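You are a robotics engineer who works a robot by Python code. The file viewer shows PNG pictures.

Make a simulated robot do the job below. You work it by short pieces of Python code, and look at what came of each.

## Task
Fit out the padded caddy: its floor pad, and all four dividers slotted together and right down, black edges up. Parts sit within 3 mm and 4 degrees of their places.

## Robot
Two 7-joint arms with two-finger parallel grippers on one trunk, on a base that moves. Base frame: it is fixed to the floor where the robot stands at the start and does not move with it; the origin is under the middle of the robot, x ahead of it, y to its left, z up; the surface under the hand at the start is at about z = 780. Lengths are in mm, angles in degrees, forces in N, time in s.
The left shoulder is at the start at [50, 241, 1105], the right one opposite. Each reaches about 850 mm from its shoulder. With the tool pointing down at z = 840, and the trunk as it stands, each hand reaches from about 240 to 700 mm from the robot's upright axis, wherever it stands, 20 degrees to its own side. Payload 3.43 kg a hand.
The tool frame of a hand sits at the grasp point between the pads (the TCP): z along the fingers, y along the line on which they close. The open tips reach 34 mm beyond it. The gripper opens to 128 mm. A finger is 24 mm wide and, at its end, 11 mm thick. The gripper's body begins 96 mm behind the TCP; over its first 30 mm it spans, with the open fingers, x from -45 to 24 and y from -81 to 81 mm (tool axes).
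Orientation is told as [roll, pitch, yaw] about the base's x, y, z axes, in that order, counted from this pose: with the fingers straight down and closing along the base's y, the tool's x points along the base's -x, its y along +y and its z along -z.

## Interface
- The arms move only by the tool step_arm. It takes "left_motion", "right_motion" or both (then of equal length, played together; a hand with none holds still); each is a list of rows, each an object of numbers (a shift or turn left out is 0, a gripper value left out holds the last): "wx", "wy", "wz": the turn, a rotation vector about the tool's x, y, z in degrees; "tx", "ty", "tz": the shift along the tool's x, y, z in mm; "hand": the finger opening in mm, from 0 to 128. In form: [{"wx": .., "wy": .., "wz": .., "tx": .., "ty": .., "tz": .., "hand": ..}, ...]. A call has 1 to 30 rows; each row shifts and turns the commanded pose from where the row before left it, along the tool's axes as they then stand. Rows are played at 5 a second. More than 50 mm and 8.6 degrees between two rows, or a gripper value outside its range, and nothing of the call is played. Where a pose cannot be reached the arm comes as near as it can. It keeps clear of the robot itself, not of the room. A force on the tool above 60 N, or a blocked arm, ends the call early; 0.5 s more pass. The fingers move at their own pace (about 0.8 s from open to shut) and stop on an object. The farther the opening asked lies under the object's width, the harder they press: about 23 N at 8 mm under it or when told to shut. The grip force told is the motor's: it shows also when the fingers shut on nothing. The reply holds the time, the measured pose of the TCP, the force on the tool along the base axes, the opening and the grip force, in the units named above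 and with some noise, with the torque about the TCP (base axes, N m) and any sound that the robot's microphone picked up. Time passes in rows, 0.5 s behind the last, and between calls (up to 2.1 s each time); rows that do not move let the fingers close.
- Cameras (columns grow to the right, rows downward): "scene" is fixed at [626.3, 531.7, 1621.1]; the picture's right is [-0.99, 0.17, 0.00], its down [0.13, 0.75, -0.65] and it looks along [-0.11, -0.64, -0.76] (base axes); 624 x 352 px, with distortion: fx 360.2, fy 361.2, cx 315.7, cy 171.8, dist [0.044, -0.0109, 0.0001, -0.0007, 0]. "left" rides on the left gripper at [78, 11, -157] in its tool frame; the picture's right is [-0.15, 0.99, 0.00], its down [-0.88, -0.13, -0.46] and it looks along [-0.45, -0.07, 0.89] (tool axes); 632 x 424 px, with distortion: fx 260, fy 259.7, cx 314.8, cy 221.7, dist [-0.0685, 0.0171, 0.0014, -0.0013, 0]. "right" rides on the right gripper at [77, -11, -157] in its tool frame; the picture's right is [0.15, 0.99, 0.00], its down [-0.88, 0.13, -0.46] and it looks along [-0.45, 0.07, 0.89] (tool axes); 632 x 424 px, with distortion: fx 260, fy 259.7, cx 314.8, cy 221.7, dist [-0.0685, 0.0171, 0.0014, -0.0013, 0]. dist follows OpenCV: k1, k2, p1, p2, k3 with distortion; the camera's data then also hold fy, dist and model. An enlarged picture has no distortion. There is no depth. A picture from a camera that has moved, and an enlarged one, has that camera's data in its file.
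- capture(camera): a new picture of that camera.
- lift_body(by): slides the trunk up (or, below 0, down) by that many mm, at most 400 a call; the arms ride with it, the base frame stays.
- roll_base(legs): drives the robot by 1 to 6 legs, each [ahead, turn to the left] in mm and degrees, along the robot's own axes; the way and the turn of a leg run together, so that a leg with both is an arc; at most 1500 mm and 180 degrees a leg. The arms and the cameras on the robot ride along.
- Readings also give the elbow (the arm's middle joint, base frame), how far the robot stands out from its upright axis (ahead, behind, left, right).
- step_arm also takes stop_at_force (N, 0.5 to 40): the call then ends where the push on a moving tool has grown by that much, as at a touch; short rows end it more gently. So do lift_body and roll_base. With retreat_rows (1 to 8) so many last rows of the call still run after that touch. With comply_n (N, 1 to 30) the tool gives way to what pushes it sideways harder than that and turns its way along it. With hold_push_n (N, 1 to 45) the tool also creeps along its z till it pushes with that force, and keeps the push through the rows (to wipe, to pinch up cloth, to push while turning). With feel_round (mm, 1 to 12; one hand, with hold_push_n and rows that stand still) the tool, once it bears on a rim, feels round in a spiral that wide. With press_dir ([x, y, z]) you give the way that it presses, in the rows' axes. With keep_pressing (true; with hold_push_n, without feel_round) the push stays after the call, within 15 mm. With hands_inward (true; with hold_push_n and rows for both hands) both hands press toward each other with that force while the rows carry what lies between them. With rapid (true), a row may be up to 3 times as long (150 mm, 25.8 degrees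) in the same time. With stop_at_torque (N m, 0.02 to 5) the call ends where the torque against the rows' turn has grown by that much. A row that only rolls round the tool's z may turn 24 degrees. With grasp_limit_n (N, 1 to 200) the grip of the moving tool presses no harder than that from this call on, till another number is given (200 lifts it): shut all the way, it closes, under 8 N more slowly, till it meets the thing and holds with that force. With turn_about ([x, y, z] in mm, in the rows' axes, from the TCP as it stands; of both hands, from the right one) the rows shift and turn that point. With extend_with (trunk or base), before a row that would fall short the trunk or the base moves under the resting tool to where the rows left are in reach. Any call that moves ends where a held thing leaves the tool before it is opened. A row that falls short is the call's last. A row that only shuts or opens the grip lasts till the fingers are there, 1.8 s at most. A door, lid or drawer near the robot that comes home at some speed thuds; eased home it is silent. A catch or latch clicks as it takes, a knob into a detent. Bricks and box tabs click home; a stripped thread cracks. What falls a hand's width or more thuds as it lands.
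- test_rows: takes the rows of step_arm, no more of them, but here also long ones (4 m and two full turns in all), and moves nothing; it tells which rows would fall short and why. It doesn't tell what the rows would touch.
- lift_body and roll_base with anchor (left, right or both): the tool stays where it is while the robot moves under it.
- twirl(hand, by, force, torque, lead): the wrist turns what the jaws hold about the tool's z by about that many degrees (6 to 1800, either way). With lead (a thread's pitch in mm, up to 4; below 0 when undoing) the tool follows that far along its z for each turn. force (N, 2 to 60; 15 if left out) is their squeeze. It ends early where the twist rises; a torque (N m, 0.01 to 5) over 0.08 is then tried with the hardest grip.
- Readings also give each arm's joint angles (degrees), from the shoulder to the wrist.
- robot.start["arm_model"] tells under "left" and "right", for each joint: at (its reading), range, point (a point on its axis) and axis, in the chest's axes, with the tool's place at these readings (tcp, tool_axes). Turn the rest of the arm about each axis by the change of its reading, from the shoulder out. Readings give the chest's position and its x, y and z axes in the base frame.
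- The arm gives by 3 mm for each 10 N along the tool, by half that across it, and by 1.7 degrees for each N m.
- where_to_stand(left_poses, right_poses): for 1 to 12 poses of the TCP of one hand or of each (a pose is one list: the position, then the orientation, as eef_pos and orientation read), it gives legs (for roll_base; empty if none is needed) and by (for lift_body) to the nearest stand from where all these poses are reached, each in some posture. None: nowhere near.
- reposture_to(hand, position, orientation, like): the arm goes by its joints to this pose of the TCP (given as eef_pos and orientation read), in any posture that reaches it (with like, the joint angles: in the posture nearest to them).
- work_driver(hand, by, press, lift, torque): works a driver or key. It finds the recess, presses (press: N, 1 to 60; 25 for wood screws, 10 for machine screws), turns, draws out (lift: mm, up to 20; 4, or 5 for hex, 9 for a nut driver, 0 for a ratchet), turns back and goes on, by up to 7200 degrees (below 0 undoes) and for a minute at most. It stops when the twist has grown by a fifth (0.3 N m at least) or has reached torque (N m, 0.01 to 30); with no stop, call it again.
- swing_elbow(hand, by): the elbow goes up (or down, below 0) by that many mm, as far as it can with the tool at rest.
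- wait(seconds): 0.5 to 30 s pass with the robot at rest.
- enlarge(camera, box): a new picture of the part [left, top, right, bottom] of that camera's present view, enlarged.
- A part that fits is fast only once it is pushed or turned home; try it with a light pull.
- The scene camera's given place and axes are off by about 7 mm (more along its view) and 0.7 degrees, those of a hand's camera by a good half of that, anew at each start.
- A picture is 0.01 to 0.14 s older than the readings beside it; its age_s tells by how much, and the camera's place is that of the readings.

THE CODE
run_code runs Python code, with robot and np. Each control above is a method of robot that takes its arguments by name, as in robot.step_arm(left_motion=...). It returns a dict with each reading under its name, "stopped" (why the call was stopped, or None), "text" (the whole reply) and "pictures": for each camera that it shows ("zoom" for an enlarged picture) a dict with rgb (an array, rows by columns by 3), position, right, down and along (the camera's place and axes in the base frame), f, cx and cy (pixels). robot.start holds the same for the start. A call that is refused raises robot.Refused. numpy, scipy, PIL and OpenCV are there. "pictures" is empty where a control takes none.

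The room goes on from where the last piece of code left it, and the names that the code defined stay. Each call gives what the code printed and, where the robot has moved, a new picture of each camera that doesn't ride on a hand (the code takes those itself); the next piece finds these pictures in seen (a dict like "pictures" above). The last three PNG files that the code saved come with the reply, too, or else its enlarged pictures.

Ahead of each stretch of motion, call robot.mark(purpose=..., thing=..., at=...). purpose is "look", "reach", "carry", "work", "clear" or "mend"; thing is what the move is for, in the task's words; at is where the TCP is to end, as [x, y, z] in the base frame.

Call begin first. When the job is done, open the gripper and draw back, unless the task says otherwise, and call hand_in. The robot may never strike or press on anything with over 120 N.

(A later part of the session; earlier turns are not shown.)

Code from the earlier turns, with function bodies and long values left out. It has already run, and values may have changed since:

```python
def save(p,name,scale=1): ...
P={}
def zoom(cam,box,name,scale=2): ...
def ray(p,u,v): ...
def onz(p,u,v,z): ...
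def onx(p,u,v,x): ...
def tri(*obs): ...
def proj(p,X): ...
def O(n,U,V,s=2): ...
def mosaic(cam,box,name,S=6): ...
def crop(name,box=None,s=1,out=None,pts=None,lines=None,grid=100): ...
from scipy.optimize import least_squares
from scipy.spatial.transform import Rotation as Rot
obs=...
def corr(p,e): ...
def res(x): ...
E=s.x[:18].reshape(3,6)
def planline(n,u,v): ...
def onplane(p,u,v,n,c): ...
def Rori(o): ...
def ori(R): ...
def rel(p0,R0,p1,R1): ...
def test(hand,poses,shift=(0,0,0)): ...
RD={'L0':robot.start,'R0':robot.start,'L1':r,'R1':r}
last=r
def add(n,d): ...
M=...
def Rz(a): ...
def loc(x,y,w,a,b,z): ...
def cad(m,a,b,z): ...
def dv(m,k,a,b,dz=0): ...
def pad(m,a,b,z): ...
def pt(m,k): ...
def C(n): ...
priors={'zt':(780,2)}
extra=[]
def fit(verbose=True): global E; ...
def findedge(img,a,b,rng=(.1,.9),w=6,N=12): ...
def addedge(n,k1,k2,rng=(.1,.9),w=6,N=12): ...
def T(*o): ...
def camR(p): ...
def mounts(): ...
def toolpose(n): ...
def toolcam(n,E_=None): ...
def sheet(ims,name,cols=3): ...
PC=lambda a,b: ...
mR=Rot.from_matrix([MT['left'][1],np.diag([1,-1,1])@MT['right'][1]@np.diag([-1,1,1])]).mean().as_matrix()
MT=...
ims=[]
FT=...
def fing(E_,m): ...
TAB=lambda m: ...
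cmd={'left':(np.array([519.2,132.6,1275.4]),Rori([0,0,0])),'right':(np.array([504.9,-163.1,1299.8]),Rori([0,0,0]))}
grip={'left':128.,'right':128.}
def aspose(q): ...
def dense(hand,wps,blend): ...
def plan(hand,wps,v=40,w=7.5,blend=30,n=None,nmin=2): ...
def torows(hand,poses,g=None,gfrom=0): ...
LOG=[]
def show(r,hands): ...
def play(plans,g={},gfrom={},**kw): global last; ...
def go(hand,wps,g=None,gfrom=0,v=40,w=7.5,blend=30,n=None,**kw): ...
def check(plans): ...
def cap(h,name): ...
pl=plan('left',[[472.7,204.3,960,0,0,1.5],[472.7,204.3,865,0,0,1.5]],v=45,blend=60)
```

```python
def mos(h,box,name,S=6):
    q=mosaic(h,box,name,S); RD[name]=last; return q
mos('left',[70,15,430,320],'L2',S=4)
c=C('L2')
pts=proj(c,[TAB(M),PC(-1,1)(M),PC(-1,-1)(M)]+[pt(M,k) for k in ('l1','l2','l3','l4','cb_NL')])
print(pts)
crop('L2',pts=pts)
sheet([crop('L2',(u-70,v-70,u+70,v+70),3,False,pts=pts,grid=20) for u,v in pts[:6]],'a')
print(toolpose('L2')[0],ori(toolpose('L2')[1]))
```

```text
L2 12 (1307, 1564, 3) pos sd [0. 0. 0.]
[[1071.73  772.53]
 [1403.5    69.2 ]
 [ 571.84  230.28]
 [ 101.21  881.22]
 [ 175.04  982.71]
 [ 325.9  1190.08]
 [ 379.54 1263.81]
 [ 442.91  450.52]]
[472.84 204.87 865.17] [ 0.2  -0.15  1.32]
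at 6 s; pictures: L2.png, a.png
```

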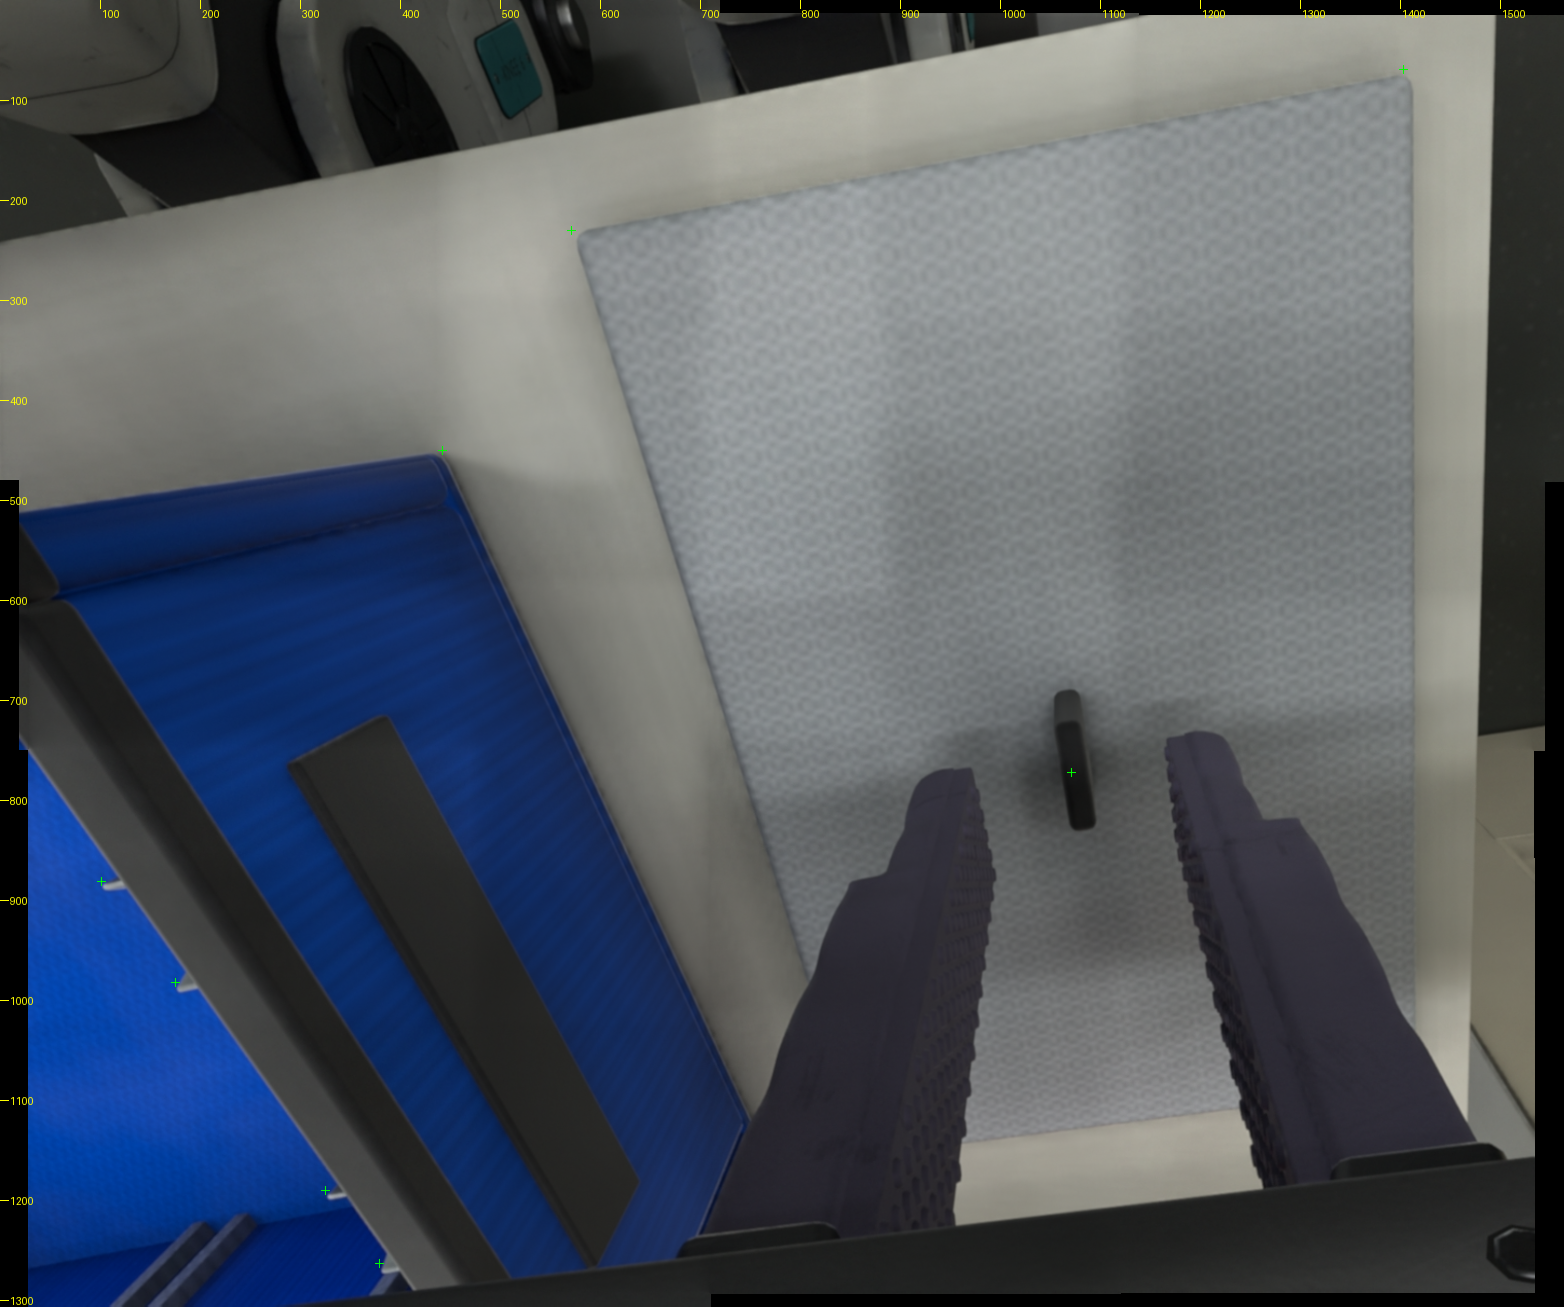

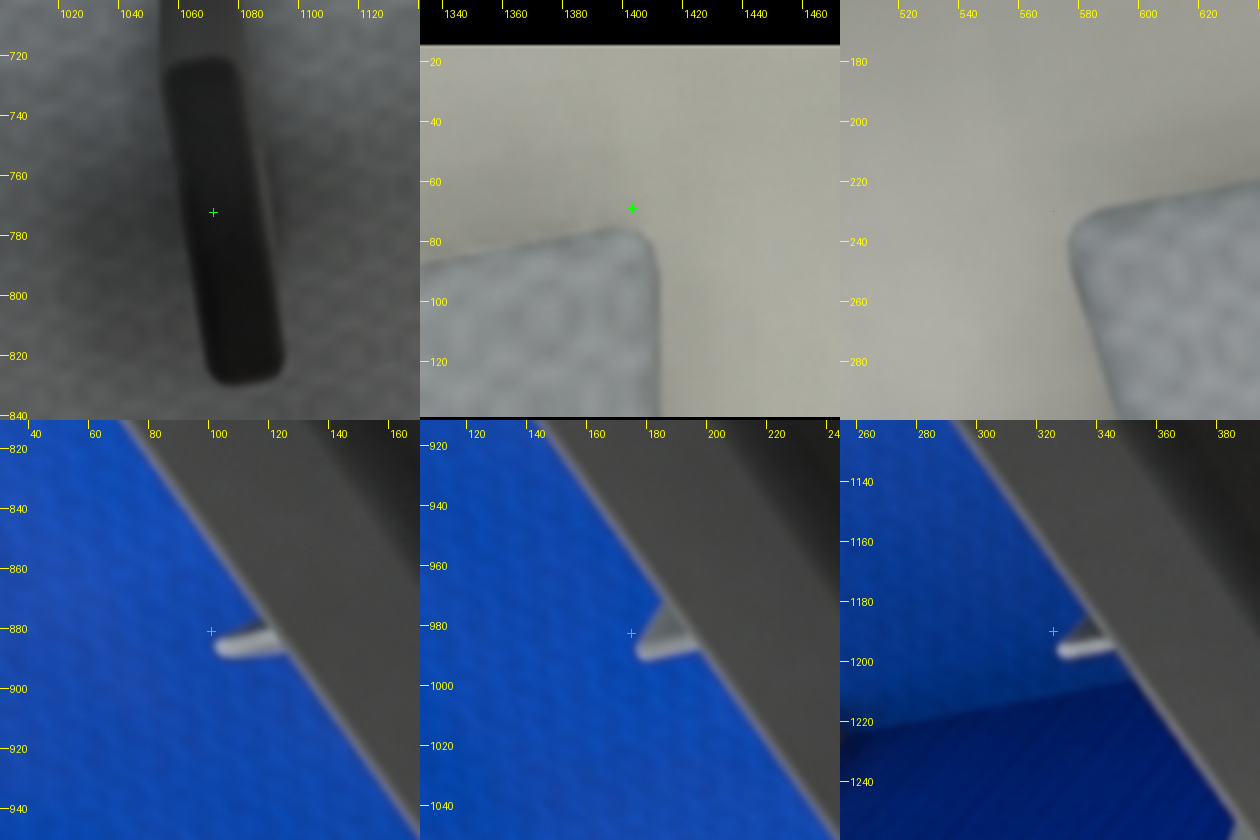

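```python
PCk={}
for k in list(obs):
    if callable(k) and k is not TAB:
        q=Rz(-M['pw'])@(k(M)-[M['px'],M['py'],0]); PCk[(int(np.sign(q[0])),int(np.sign(q[1])))]=k
add('L2',{TAB:(1075,775),PCk[(-1,1)]:(1411,74),PCk[(-1,-1)]:(577,233),'l1':(103,886),'l2':(178,989),'l3':(328,1196),'l4':(383,1271)})
fit()
robot.mark(purpose='reach',thing='floor pad',at=[M['px'],M['py'],825.5])
gp=[M['px'],M['py'],825.5,0,0,M['pw']]
pl=plan('left',[gp],v=18); pl+= [pl[-1]]*3
r=play({'left':pl},{'left':0},{'left':len(pl)-3})
if not r['stopped'] and 1.5<r['left_width']<8:
    robot.mark(purpose='carry',thing='floor pad',at=[M['cx'],M['cy'],834])
    pl=plan('left',[[M['px'],M['py'],968,0,0,M['pw']],[M['cx'],M['cy'],968,0,0,M['cyaw']-90],[M['cx'],M['cy'],944,0,0,M['cyaw']-90]],v=35,blend=[40,20])
    check({'left':pl}); print(len(pl))
    r=play({'left':pl})
cap('left','l3');cap('right','r3')
```

```text
L0 pts rms 0.73 []
L1 pts rms 0.77 []
L2 pts rms 0.64 []
R0 pts rms 0.53 []
R1 pts rms 0.67 []
S0 pts rms 0.75 []
[[-4.92 -3.03 -4.63 -0.15  0.63  0.34]
 [-2.51 -0.58  5.23  0.24 -0.09  0.45]
 [-0.43 -1.7   5.91 -0.13  0.09  0.04]]
cx=501.84(0.9), cy=-38.21(0.5), cyaw=5.47(0.1), zr=887.83(1.6), A=84.13(0.2), B=119.20(0.2), d=4.07(0.3), a1=-40.00(0.2), a2=17.86(0.2), b1=-29.75(0.2), b2=55.13(0.2), h=8.52(0.1), t=7.86(0.2), HL=118.41(0.2), HS=83.31(0.2), zn=909.27(1.6), zf=994.12(1.7), pBx=664.69(0.9), pBy=-65.61(0.6), pBw=1.38(0.2), o1x=659.24(0.9), o1y=159.19(0.6), o1w=1.38(0.1), pAx=748.66(0.9), pAy=-36.06(0.6), pAw=1.22(0.1), o2x=743.26(0.9), o2y=196.25(0.6), o2w=1.52(0.1), zt=780.43(1.6), tcx=341.73(1.0), tcy=295.83(0.7), rkx=636.85(1.0), rky=287.81(0.7), rkz=818.80(1.7), cbx=396.10(0.9), cby=81.85(0.6), px=473.33(0.9), py=204.67(0.5), pw=1.42(0.1), pz=785.82(1.7), pL=112.59(0.2), pS=77.61(0.2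), tz=810.86(1.7), tL=12.00(50.0), tS=3.00(50.0), fw=11.71(0.2), fg=64.58(0.6), fl=33.67(1.0)
left t 8.8 pos [474.0, 203.5, 823.4] ori [0.1, -0.1, 1.4] | cmd [473.3 204.7 825.5] [0.   0.   1.42] | F [0.6, 0.2, 0.9] M [-0.01, -0.04, 0.02] w 4.9 gf 23.1 J [91.2, 52.3, -120.3, 132.3, 69.6, -68.3, 85.2] chest [171.5, -0.6, 1184.2]
  >> ["left joints allow a turn about the tool's z of: [260.0, -90.0]"]
every row is in reach
18
left t 12.8 pos [502.5, -39.4, 944.8] ori [0.1, 0.1, -84.8] | cmd [501.8 -38.2 944. ] [  0.     0.   -84.53] | F [0.1, 0.8, -1.0] M [0.03, 0.04, -0.01] w 4.9 gf 23.2 J [100.3, 6.1, -100.0, 106.4, 97.4, -78.9, 14.0] chest [171.5, -0.5, 1183.9]
  >> ["left joints allow a turn about the tool's z of: [180.0, -160.0]"]
at 13 s; pictures: scene, l3.png, r3.png
```

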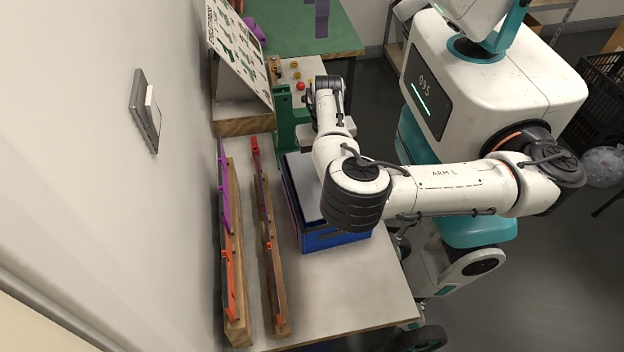

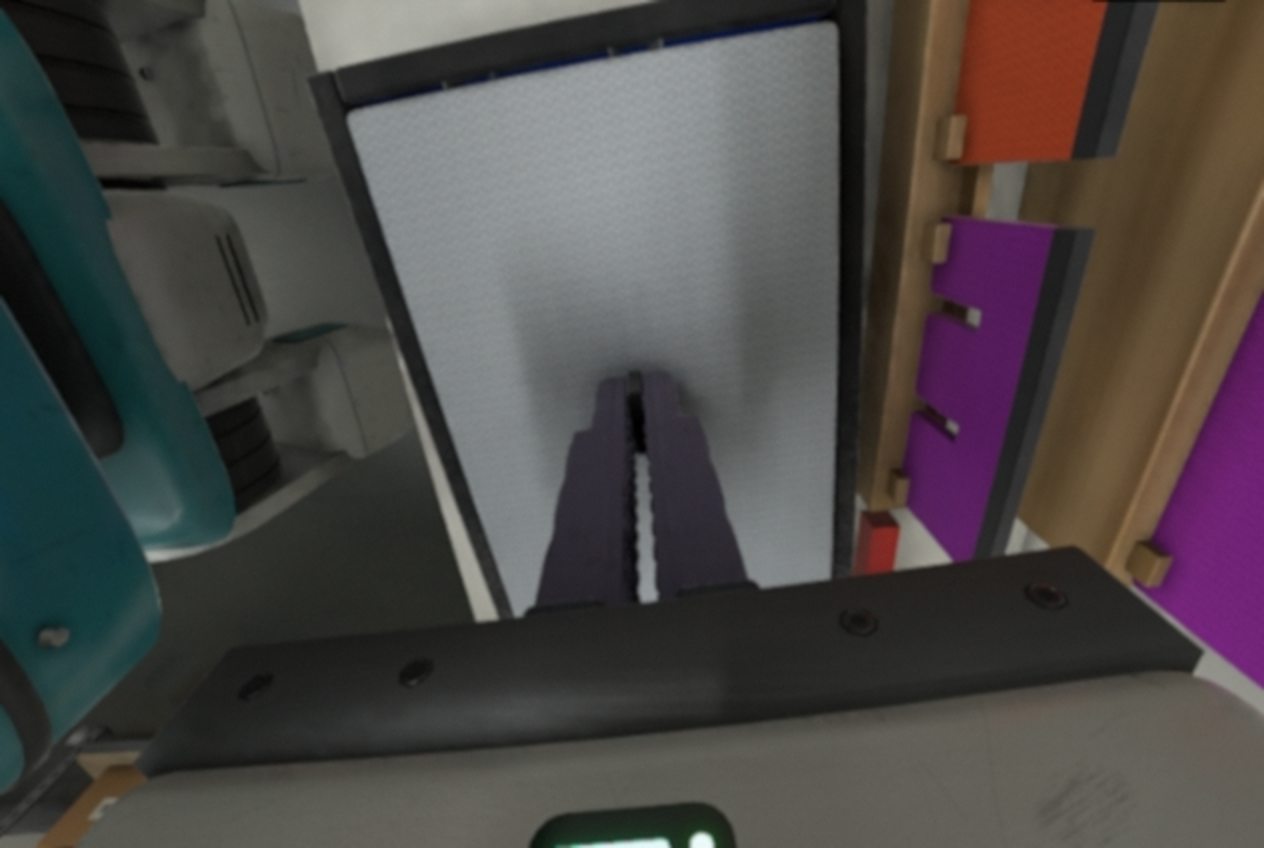

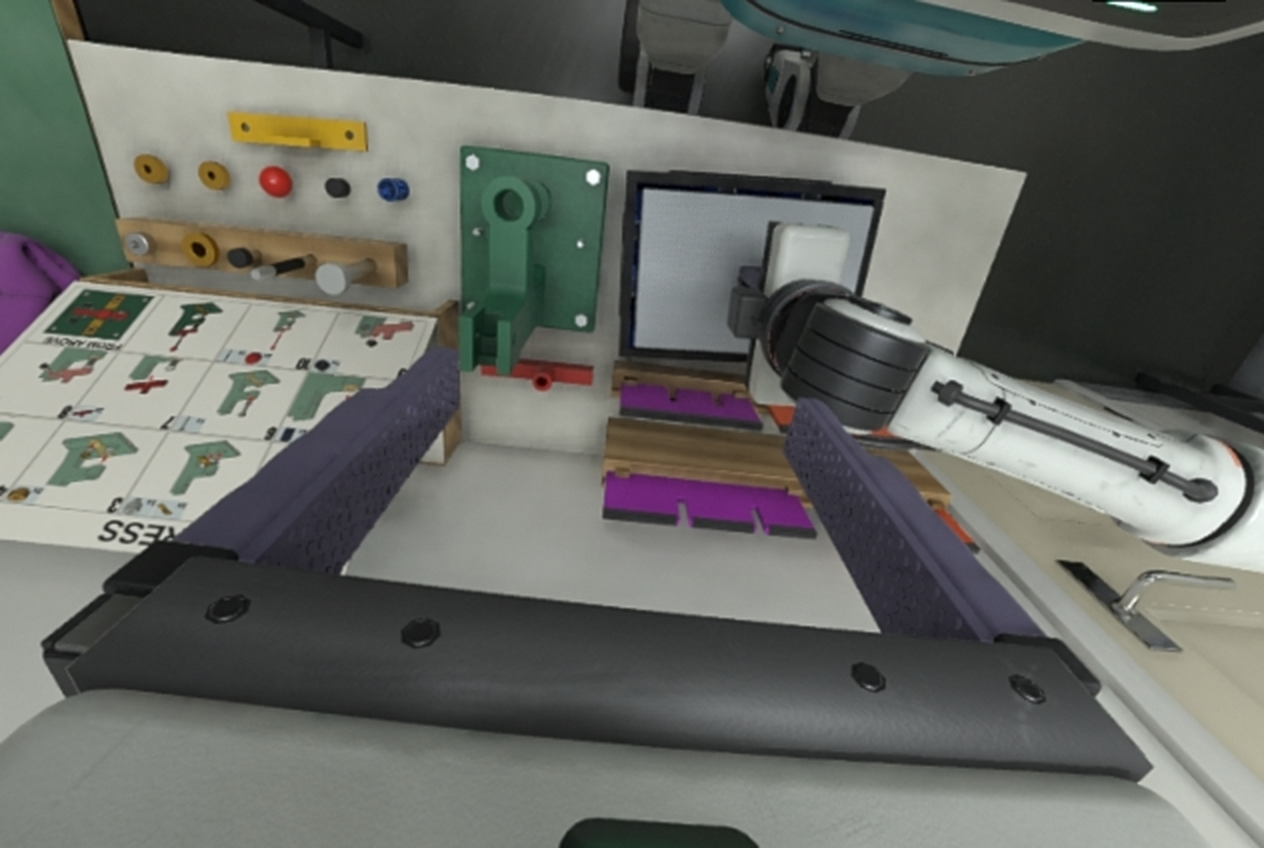

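```python
mos('left',[140,0,632,330],'L3',S=3); mos('right',[300,75,450,200],'R3')
def padpts(x,y,w,z): return [loc(x,y,w,a*M['pL'],b*M['pS'],z) for a,b in [(-1,-1),(1,-1),(1,1),(-1,1)]]
allk=[k for k in obs if isinstance(k,str)]
for n in ('L3','R3'):
    c=C(n); cs=proj(c,padpts(M['cx'],M['cy'],M['cyaw']-90,906)); print(n,cs)
    crop(n,pts=proj(c,[pt(M,k) for k in allk]),lines=[(cs[i],cs[(i+1)%4]) for i in range(4)],s=1 if n=='L3' else 1.6)
ks=['l1w','l2w','l3w','l4w','o1_RF','pB_LF']
pts=proj(C('L3'),[pt(M,k) for k in ks]); print(pts)
cs=proj(C('L3'),padpts(M['cx'],M['cy'],M['cyaw']-90,906))
sheet([crop('L3',(u-50,v-50,u+50,v+50),4,False,pts=pts,grid=20) for u,v in list(pts)+[cs[0],cs[3]]],'a',4)
print(toolpose('L3')[0],ori(toolpose('L3')[1]))
```

```text
L3 9 (1072, 1602, 3) pos sd [0. 0. 0.]
R3 4 (788, 965, 3) pos sd [0. 0. 0.]
L3 [[120.13 195.87]
 [401.77 996.18]
 [876.1  938.61]
 [894.56  41.9 ]]
R3 [[861.9  187.33]
 [151.1  146.87]
 [123.13 630.35]
 [744.8  660.52]]
[[ 276.78  147.45]
 [ 352.41  132.29]
 [ 537.97   95.1 ]
 [ 617.28   79.21]
 [1354.17  249.37]
 [1316.11  371.59]]
[502.48 -39.28 943.89] [  0.12   0.14 -84.74]
at 13 s; pictures: L3.png, R3.png, a.png
```

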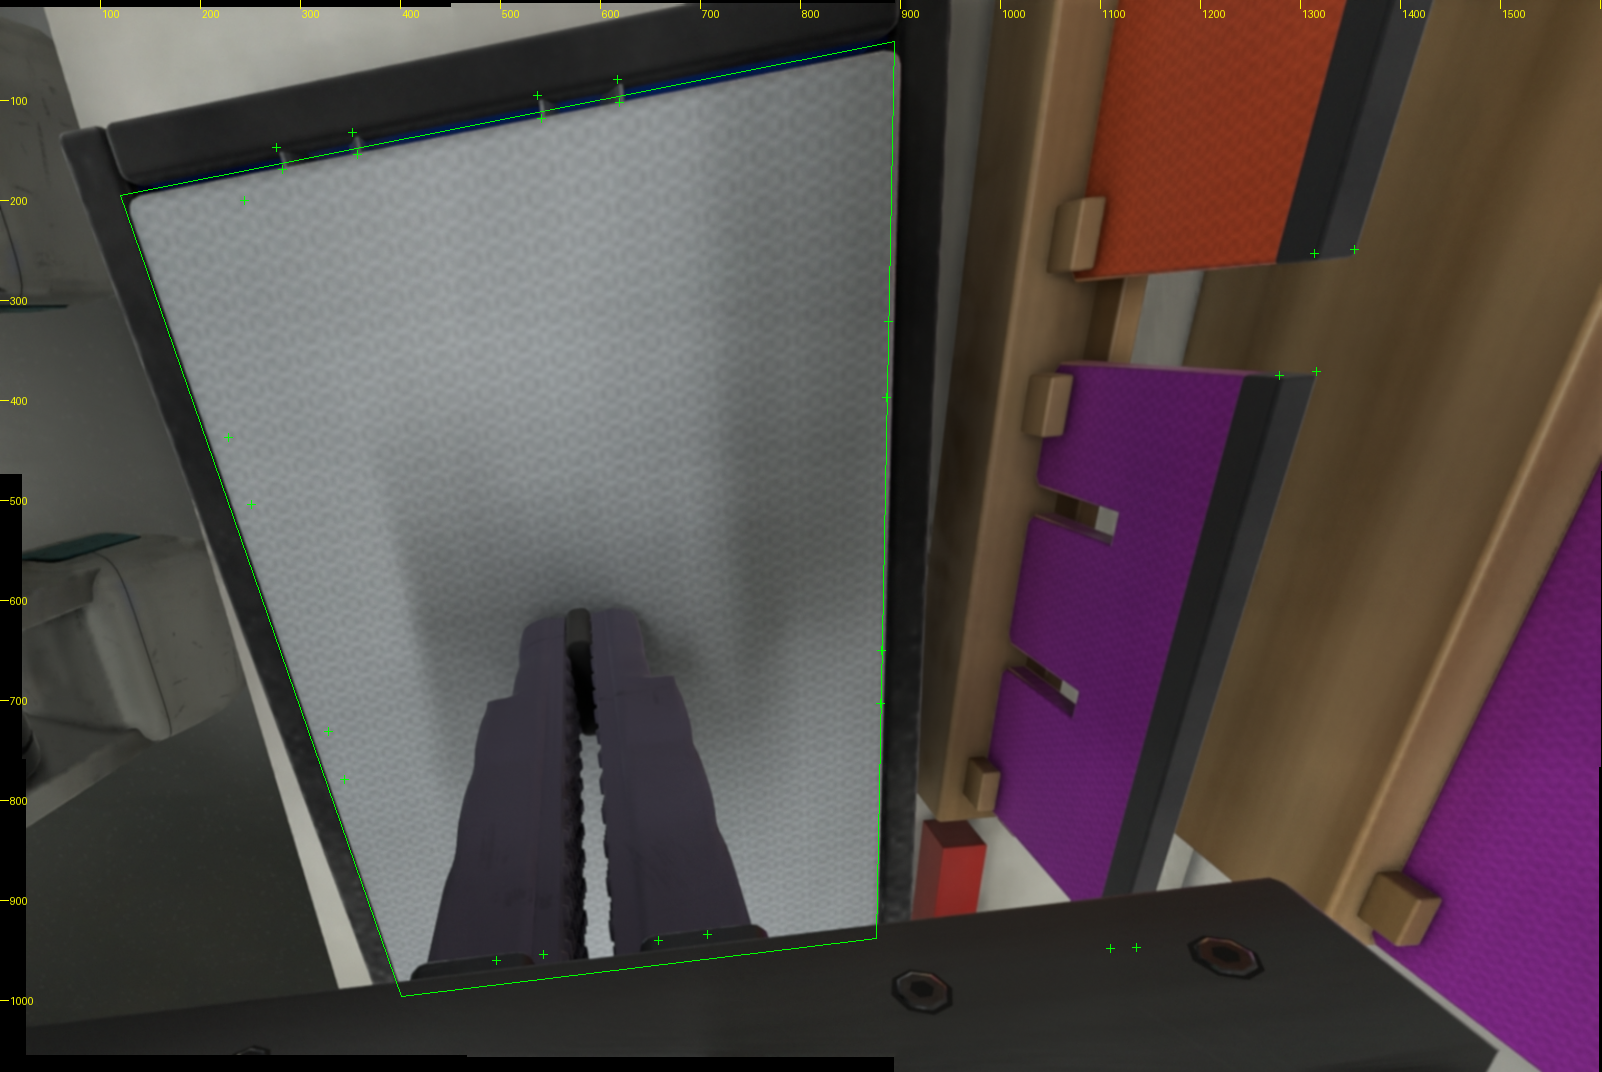

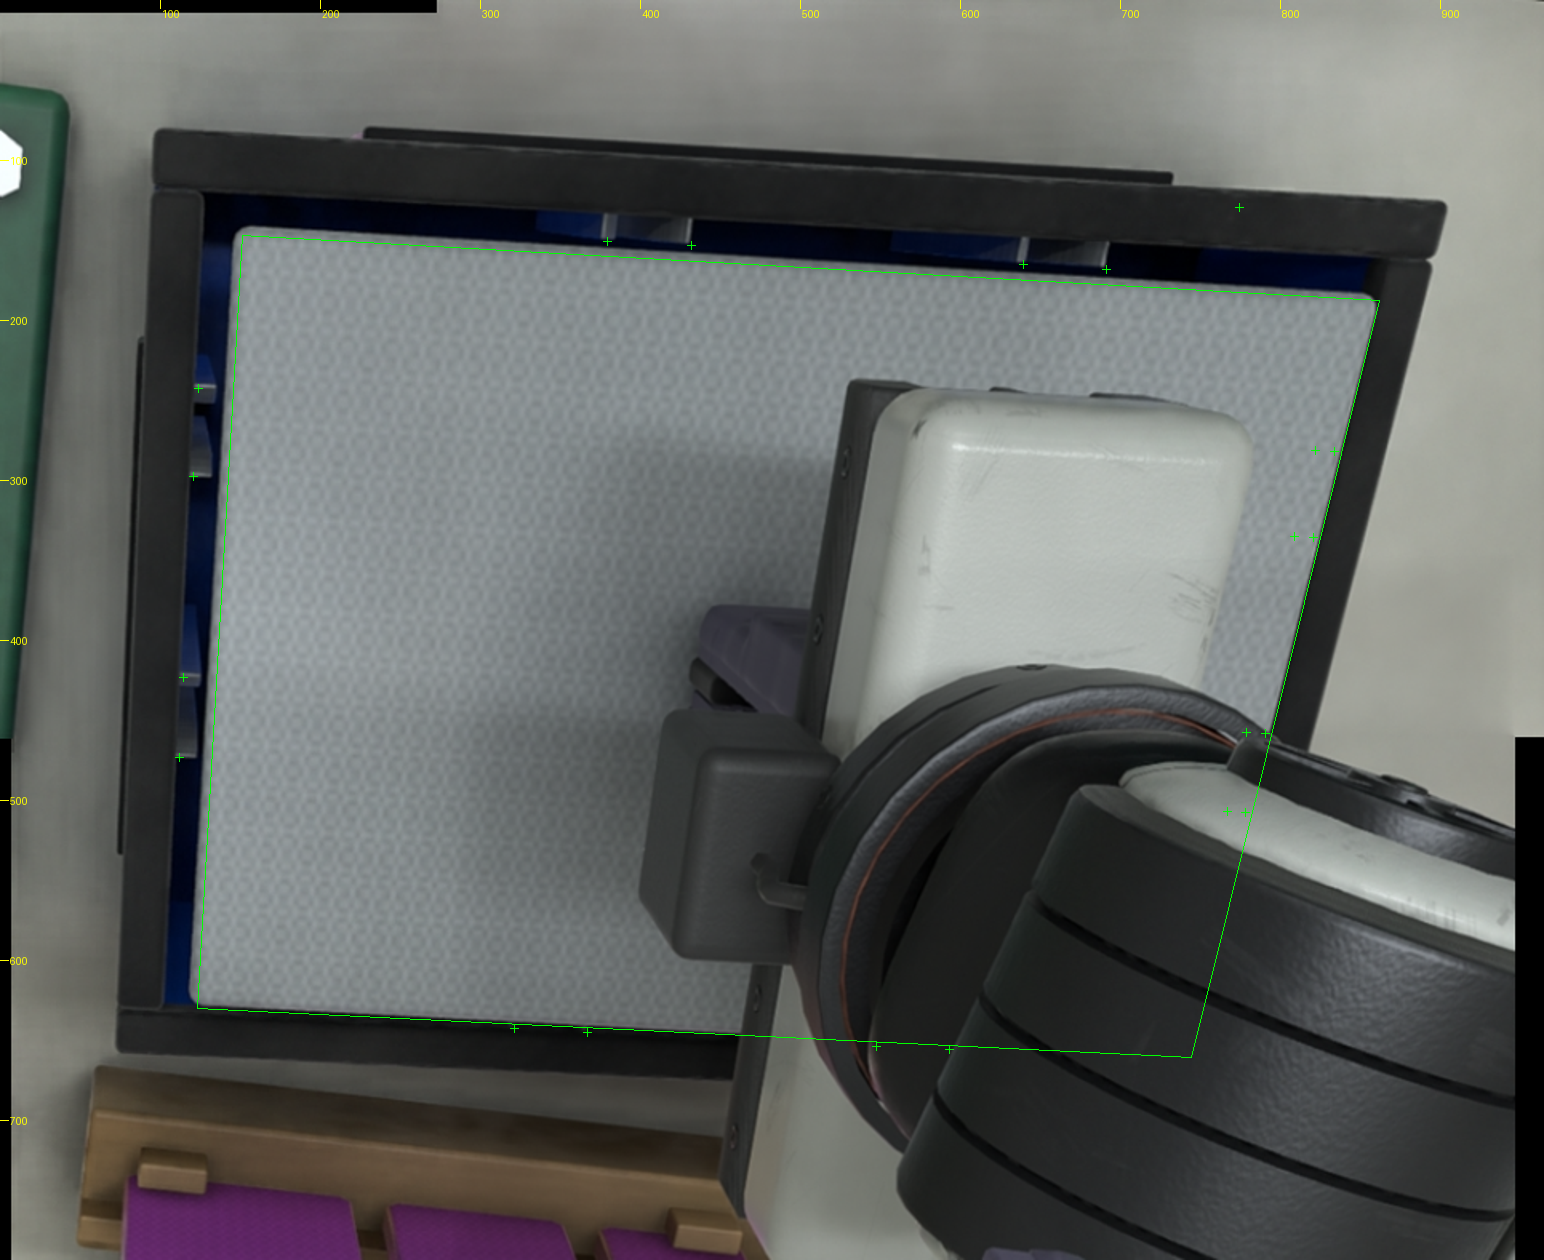

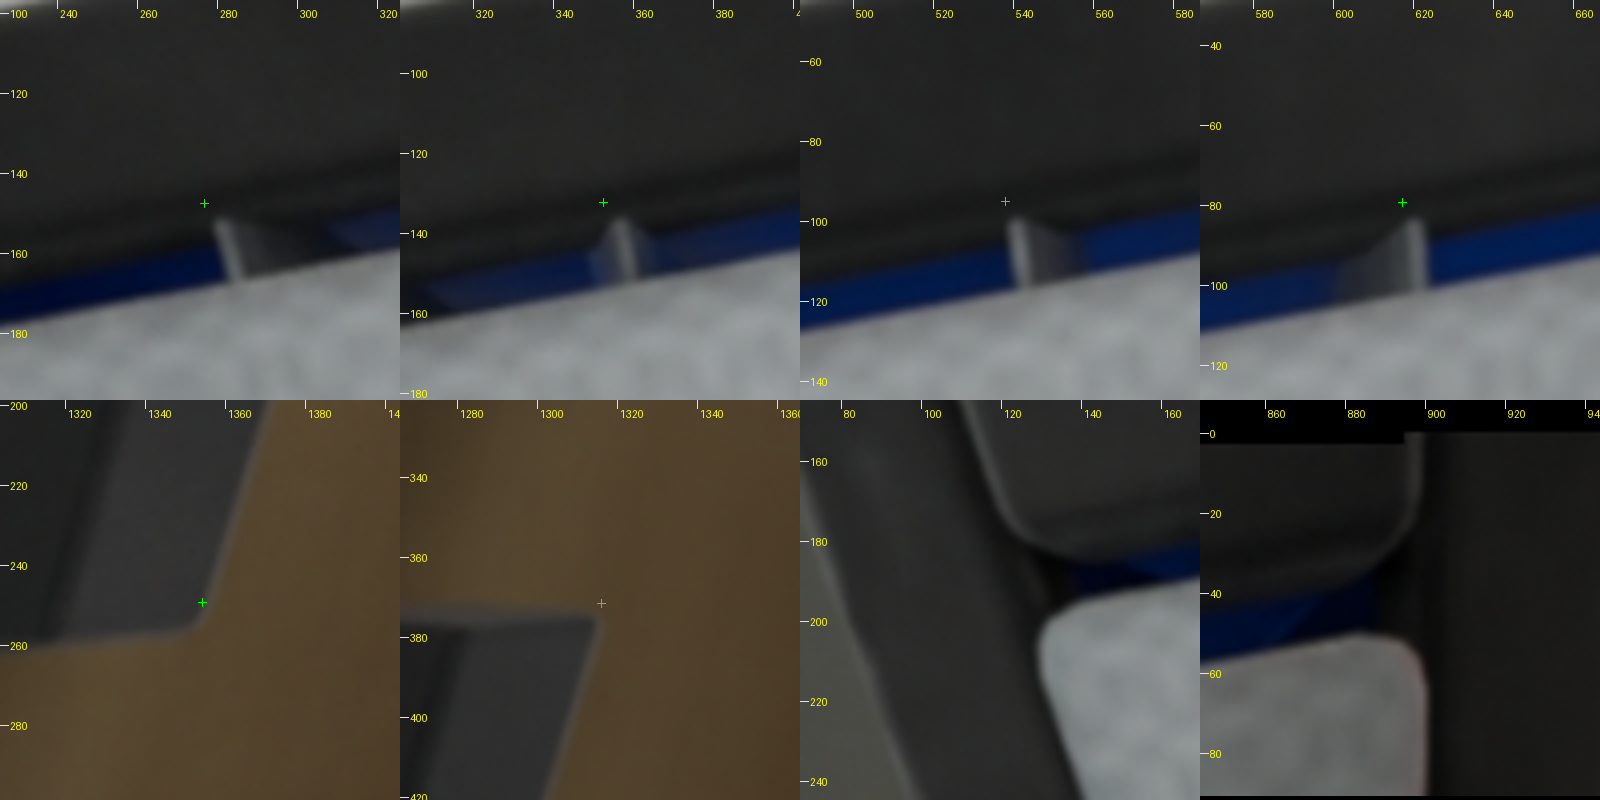

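```python
add('L3',dict(l1w=(280.5,151),l2w=(356.5,136),l3w=(540.5,99),l4w=(620,83),o1_RF=(1353.5,256),pB_LF=(1316.5,375),o1_RN=(1316,259.5),pB_LN=(1281,378)))
add('R3',dict(n1=(379.5,149),n2=(431,151.5),n3=(639,163.5),n4=(690.5,166),r1w=(123,241),r2w=(120,296.5),r3w=(114,422),r4w=(111,472)))
fit()
def fitpose(views,segs,x0,sg,w=8,it=2):
    # segs(view)-> list of (A,B,range) in the part's frame ; x=[pos, euler xyz]
    x=np.array(x0,float)
    W=lambda x,A:x[:3]+Rot.from_euler('xyz',x[3:6],degrees=True).apply(A)
    for k in range(it):
        ed=[]
        for n in views:
            c=C(n)
            for A,B,rg in segs[n]:
                a,b=proj(c,W(x,[A,B])); px=findedge(P[n]['rgb'],a,b,rg,w if k==0 else 3)
                if len(px)>=3: ed.append((c,A,B,px,n))
        def res(x,rep=False):
            r=[(x-x0)/sg]
            for c,A,B,px,n in ed:
                a,b=proj(c,W(x,[A,B])); t=(b-a)/np.linalg.norm(b-a); d=(px-a)@[-t[1],t[0]]; r.append(d/np.sqrt(len(d)/3))
                if rep: print(n,np.round(A,0),np.round(B,0),len(d),'%.1f..%.1f'%(d[0],d[-1]))
            return np.concatenate(r)
        s=least_squares(res,x,loss='soft_l1'); x=s.x
    res(x,True); print('pose',x,'sd',np.sqrt(np.diag(np.linalg.inv(s.jac.T@s.jac))))
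    return x
a,b=M['pL'],M['pS']
c4=[[-a,-b,0],[a,-b,0],[a,b,0],[-a,b,0]]
segs={'L3':[(c4[0],c4[1],(.05,.9)),(c4[3],c4[2],(.05,.9)),(c4[0],c4[3],(.05,.95))],'R3':[(c4[0],c4[1],(.05,.95)),(c4[1],c4[2],(.05,.95)),(c4[2],c4[3],(.05,.5)),(c4[0],c4[3],(.05,.5))]}
x=fitpose(['L3','R3'],segs,[M['cx'],M['cy']-1,905,0,0,M['cyaw']-90],np.array([5,5,3,1,1,2]))
print('in caddy frame',Rz(-M['cyaw'])@(x[:3]-[M['cx'],M['cy'],0]),x[5]+90-M['cyaw'])
```

```text
L0 pts rms 0.72 []
L1 pts rms 0.78 []
L2 pts rms 0.65 []
L3 pts rms 0.40 []
R0 pts rms 0.51 []
R1 pts rms 0.70 []
R3 pts rms 0.28 []
S0 pts rms 0.76 []
[[-4.98 -3.24 -5.07 -0.14  0.62  0.34]
 [-2.58 -0.64  4.87  0.22 -0.09  0.43]
 [-0.39 -1.77  5.57 -0.16  0.07  0.05]]
cx=501.90(0.5), cy=-38.48(0.4), cyaw=5.47(0.1), zr=887.92(1.2), A=84.21(0.2), B=119.29(0.2), d=4.13(0.3), a1=-39.98(0.2), a2=17.91(0.2), b1=-29.77(0.2), b2=55.14(0.2), h=8.53(0.0), t=7.73(0.2), HL=118.56(0.2), HS=83.40(0.2), zn=909.39(1.3), zf=994.31(1.3), pBx=664.94(0.6), pBy=-65.85(0.5), pBw=1.37(0.1), o1x=659.44(0.6), o1y=158.89(0.5), o1w=1.38(0.1), pAx=748.90(0.6), pAy=-36.36(0.6), pAw=1.22(0.1), o2x=743.49(0.7), o2y=196.10(0.6), o2w=1.52(0.1), zt=780.41(1.3), tcx=341.79(0.6), tcy=295.67(0.6), rkx=637.04(0.7), rky=287.70(0.6), rkz=818.82(1.4), cbx=396.17(0.6), cby=81.61(0.5), px=473.43(0.5), py=204.49(0.5), pw=1.43(0.1), pz=785.81(1.3), pL=112.66(0.2), pS=77.65(0.2), tz=810.83(1.4), tL=12.00(50.0), tS=3.00(50.0), fw=11.73(0.1), fg=64.68(0.4), fl=33.67(1.0)
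L3 [-113.  -78.    0.] [113. -78.   0.] 12 -0.5..-0.3
L3 [-113.   78.    0.] [113.  78.   0.] 12 1.2..-1.3
L3 [-113.  -78.    0.] [-113.   78.    0.] 12 -2.9..0.3
R3 [-113.  -78.    0.] [113. -78.   0.] 12 0.8..0.2
R3 [113. -78.   0.] [113.  78.   0.] 12 3.1..3.0
R3 [113.  78.   0.] [-113.   78.    0.] 12 0.3..0.0
R3 [-113.  -78.    0.] [-113.   78.    0.] 12 -0.9..1.5
pose [501.16 -39.02 906.91   1.79   0.43 -84.74] sd [0.16 0.14 0.29 0.32 0.23 0.07]
in caddy frame [ -0.79  -0.47 906.91] -0.2094115459577779
at 13 s; pictures: none, as the robot has not moved
```

```python
p=cmd['left'][0]+Rz(M['cyaw'])@[0.5,0.6,0]; yw=-84.53+0.2
robot.mark(purpose='carry',thing='floor pad',at=[p[0],p[1],831])
pl=plan('left',[[p[0],p[1],938,0,0,yw],[p[0],p[1],826,0,0,yw]],v=5,blend=2)
print(len(pl))
r=play({'left':pl},stop_at_force=5)
cap('left','l4');cap('right','r4')
```

```text
26
left t 18.4 pos [502.3, -38.1, 832.5] ori [0.0, 0.1, -84.7] | cmd [502.3 -38.1 832.5] [  0.    0.1 -84.7] | F [-0.8, -1.2, 0.6] M [-0.16, 0.02, -0.05] w 4.9 gf 22.8 J [89.8, 3.6, -110.8, 102.7, 85.0, -69.8, 15.3] chest [169.6, -0.4, 1181.4]
STOPPED stopped in row 26 (left hand): the force on the tool changed by as much as was asked; the commanded pose now lies on the row's line, as far along as the tool got
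  >> ["left joints allow a turn about the tool's z of: [180.0, -160.0]", "stopped in row 26 (left hand): the force on the tool changed by as much as was asked; the commanded pose now lies on the row's line, as far along as the tool got"]
at 18 s; pictures: scene, l4.png, r4.png
```

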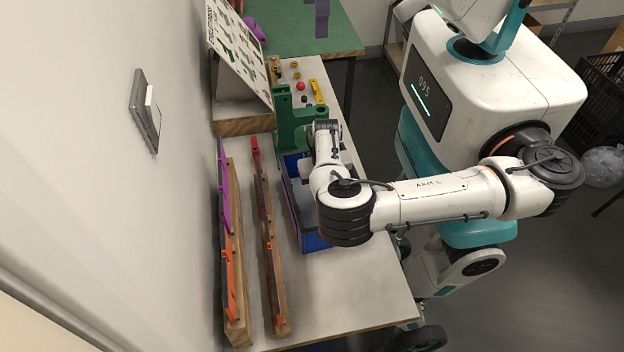

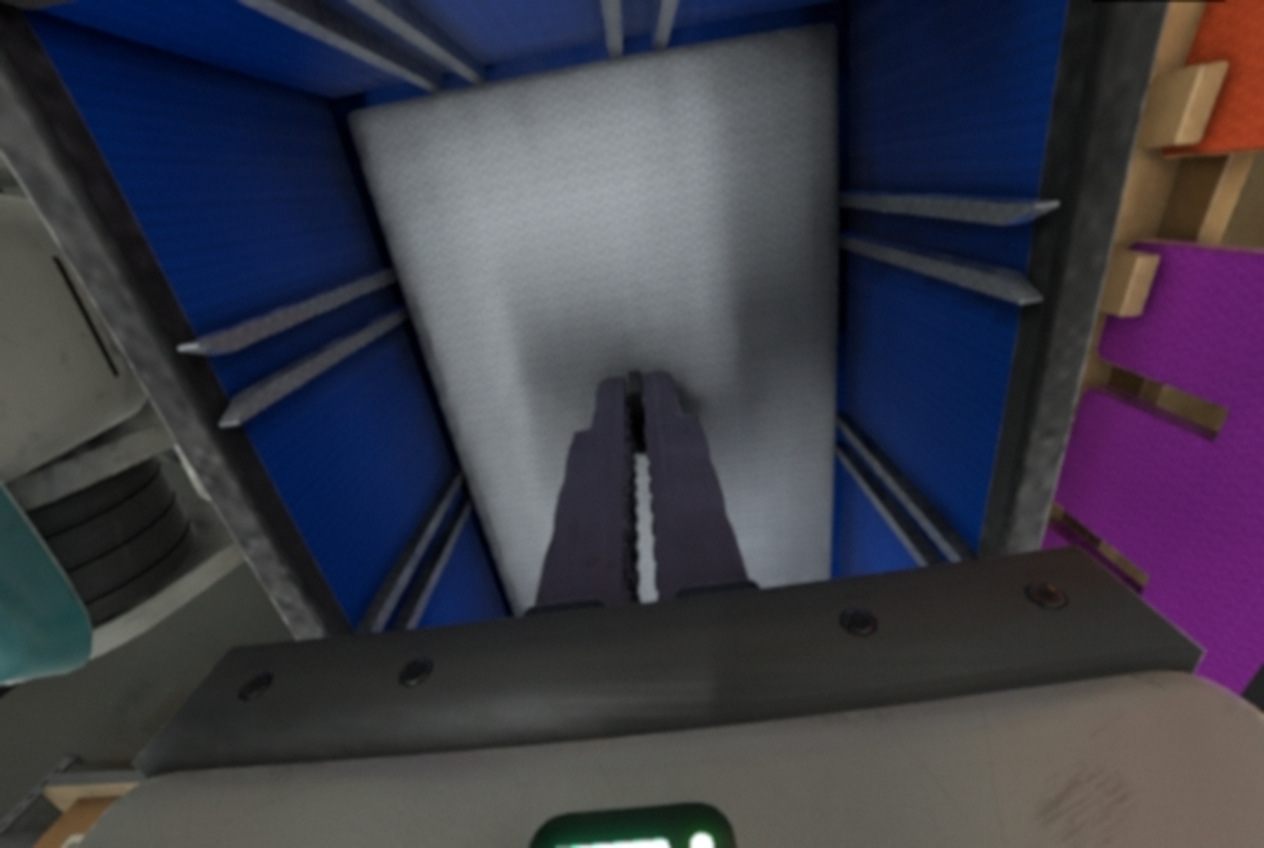

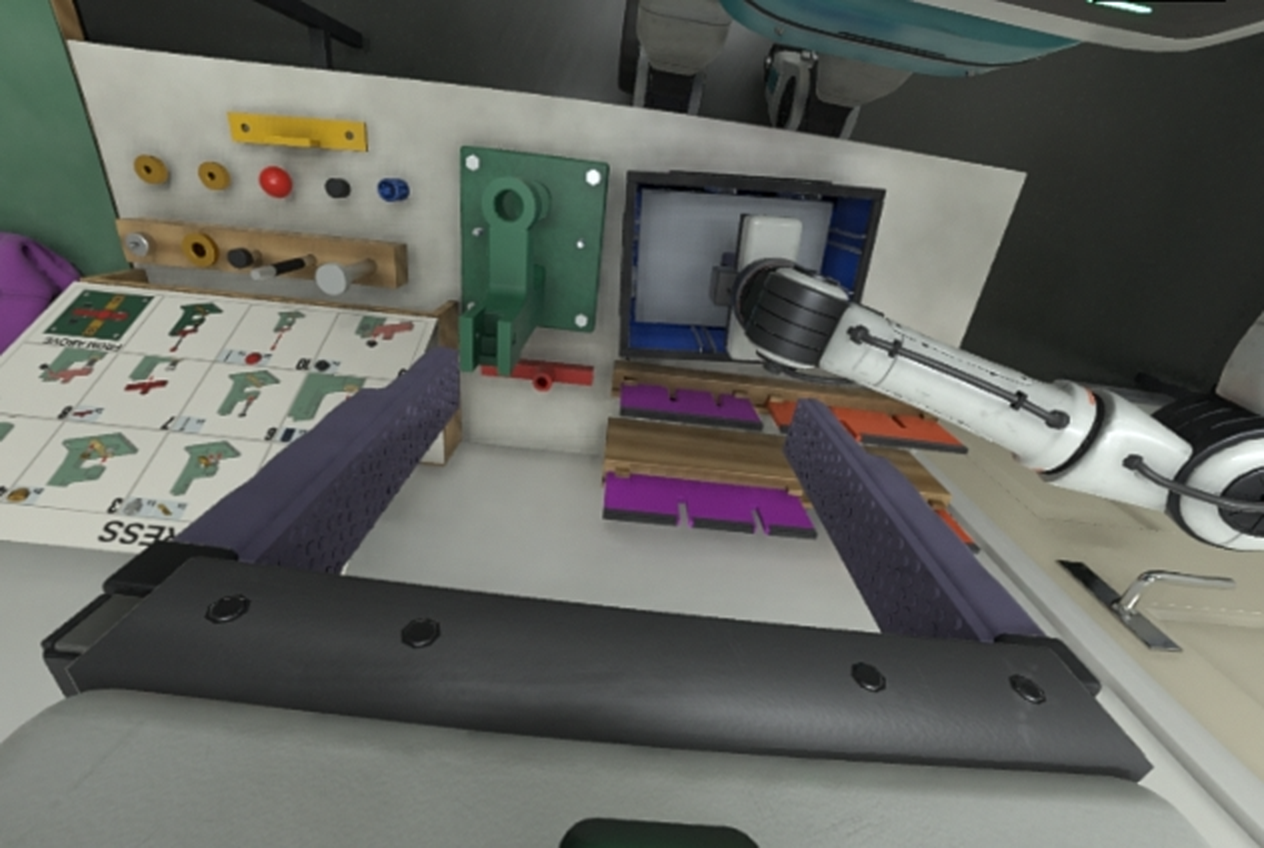

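```python
mos('left',[60,0,632,330],'L4',S=3)
crop('L4',pts=proj(C('L4'),[pt(M,k) for k in ['n3w','n4w','f3w','f4w','n3','n4','f3','f4']]))
TY=np.radians(1.4); tn=np.array([np.cos(TY),np.sin(TY),0]); tt=np.array([-np.sin(TY),np.cos(TY),0])
def vline(*o):
    A=np.zeros((2,2));b=np.zeros(2)
    for n,u,v in o:
        p,d=planline(n,u,v);Q=np.eye(2)-np.outer(d,d);A+=Q;b+=Q@p
    p=np.linalg.solve(A,b);return p.round(1),round(float(tn[:2]@p),1)
print('door edge',vline(('Lw',303,707),('Sw',320,922),('Sw',0,725),('R1w',770,928),('L1',1600,1017)))
fe=vline(('Lw',195,718),('Sw',0,288),('Sw',575,922),('R1w',620,900));print('frame edge',fe)
for uv in [(300,603),(490,800)]: print('wall',tn@onplane(C('R1w'),*uv,tt,tt[:2]@fe[0]))
print('door foot',[tn@onz(C(n),*uv,0) for n,uv in [('Lw',(65,193)),('Lw',(720,82)),('R1w',(190,102)),('R1w',(468,132)),('L1',(1516,821)),('R1w',(530,128)),('R1w',(690,143))]])
print('table back',[tn@onz(C('S0'),*uv,M['zt']) for uv in [(65,90),(114,1300)]],tn@onz(C('R1'),30,977,M['zt']))
print('far dividers',tn@dv(M,'pA',0,0),tn@dv(M,'o2',0,0),'near',tn@dv(M,'pB',0,0),tn@dv(M,'o1',0,0))
sheet([crop('S0',(110,1060,260,1240),4,False,grid=20),crop('S0',(400,1100,530,1280),4,False,grid=20),crop('L1',(1460,1200,1640,1350),3,False,grid=20)],'a')
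```

```text
L4 12 (1072, 1860, 3) pos sd [0. 0. 0.]
door edge (array([788.3, 417.7]), 798.2)
frame edge (array([779.5, 355.3]), 788.0)
wall 800.4491779307119
wall 799.9950159301615
door foot [np.float64(800.1027159897062), np.float64(799.7009242112782), np.float64(804.063126929331), np.float64(800.3553006255402), np.float64(802.6802982529796), np.float64(786.8522938867546), np.float64(781.8956756555592)]
table back [np.float64(792.8818215957091), np.float64(792.6993051892291)] 792.6245497839617
far dividers 747.7846127608075 748.0632928744905 near 663.1277301933285 663.1207119989987
at 18 s; pictures: L4.png, a.png
```

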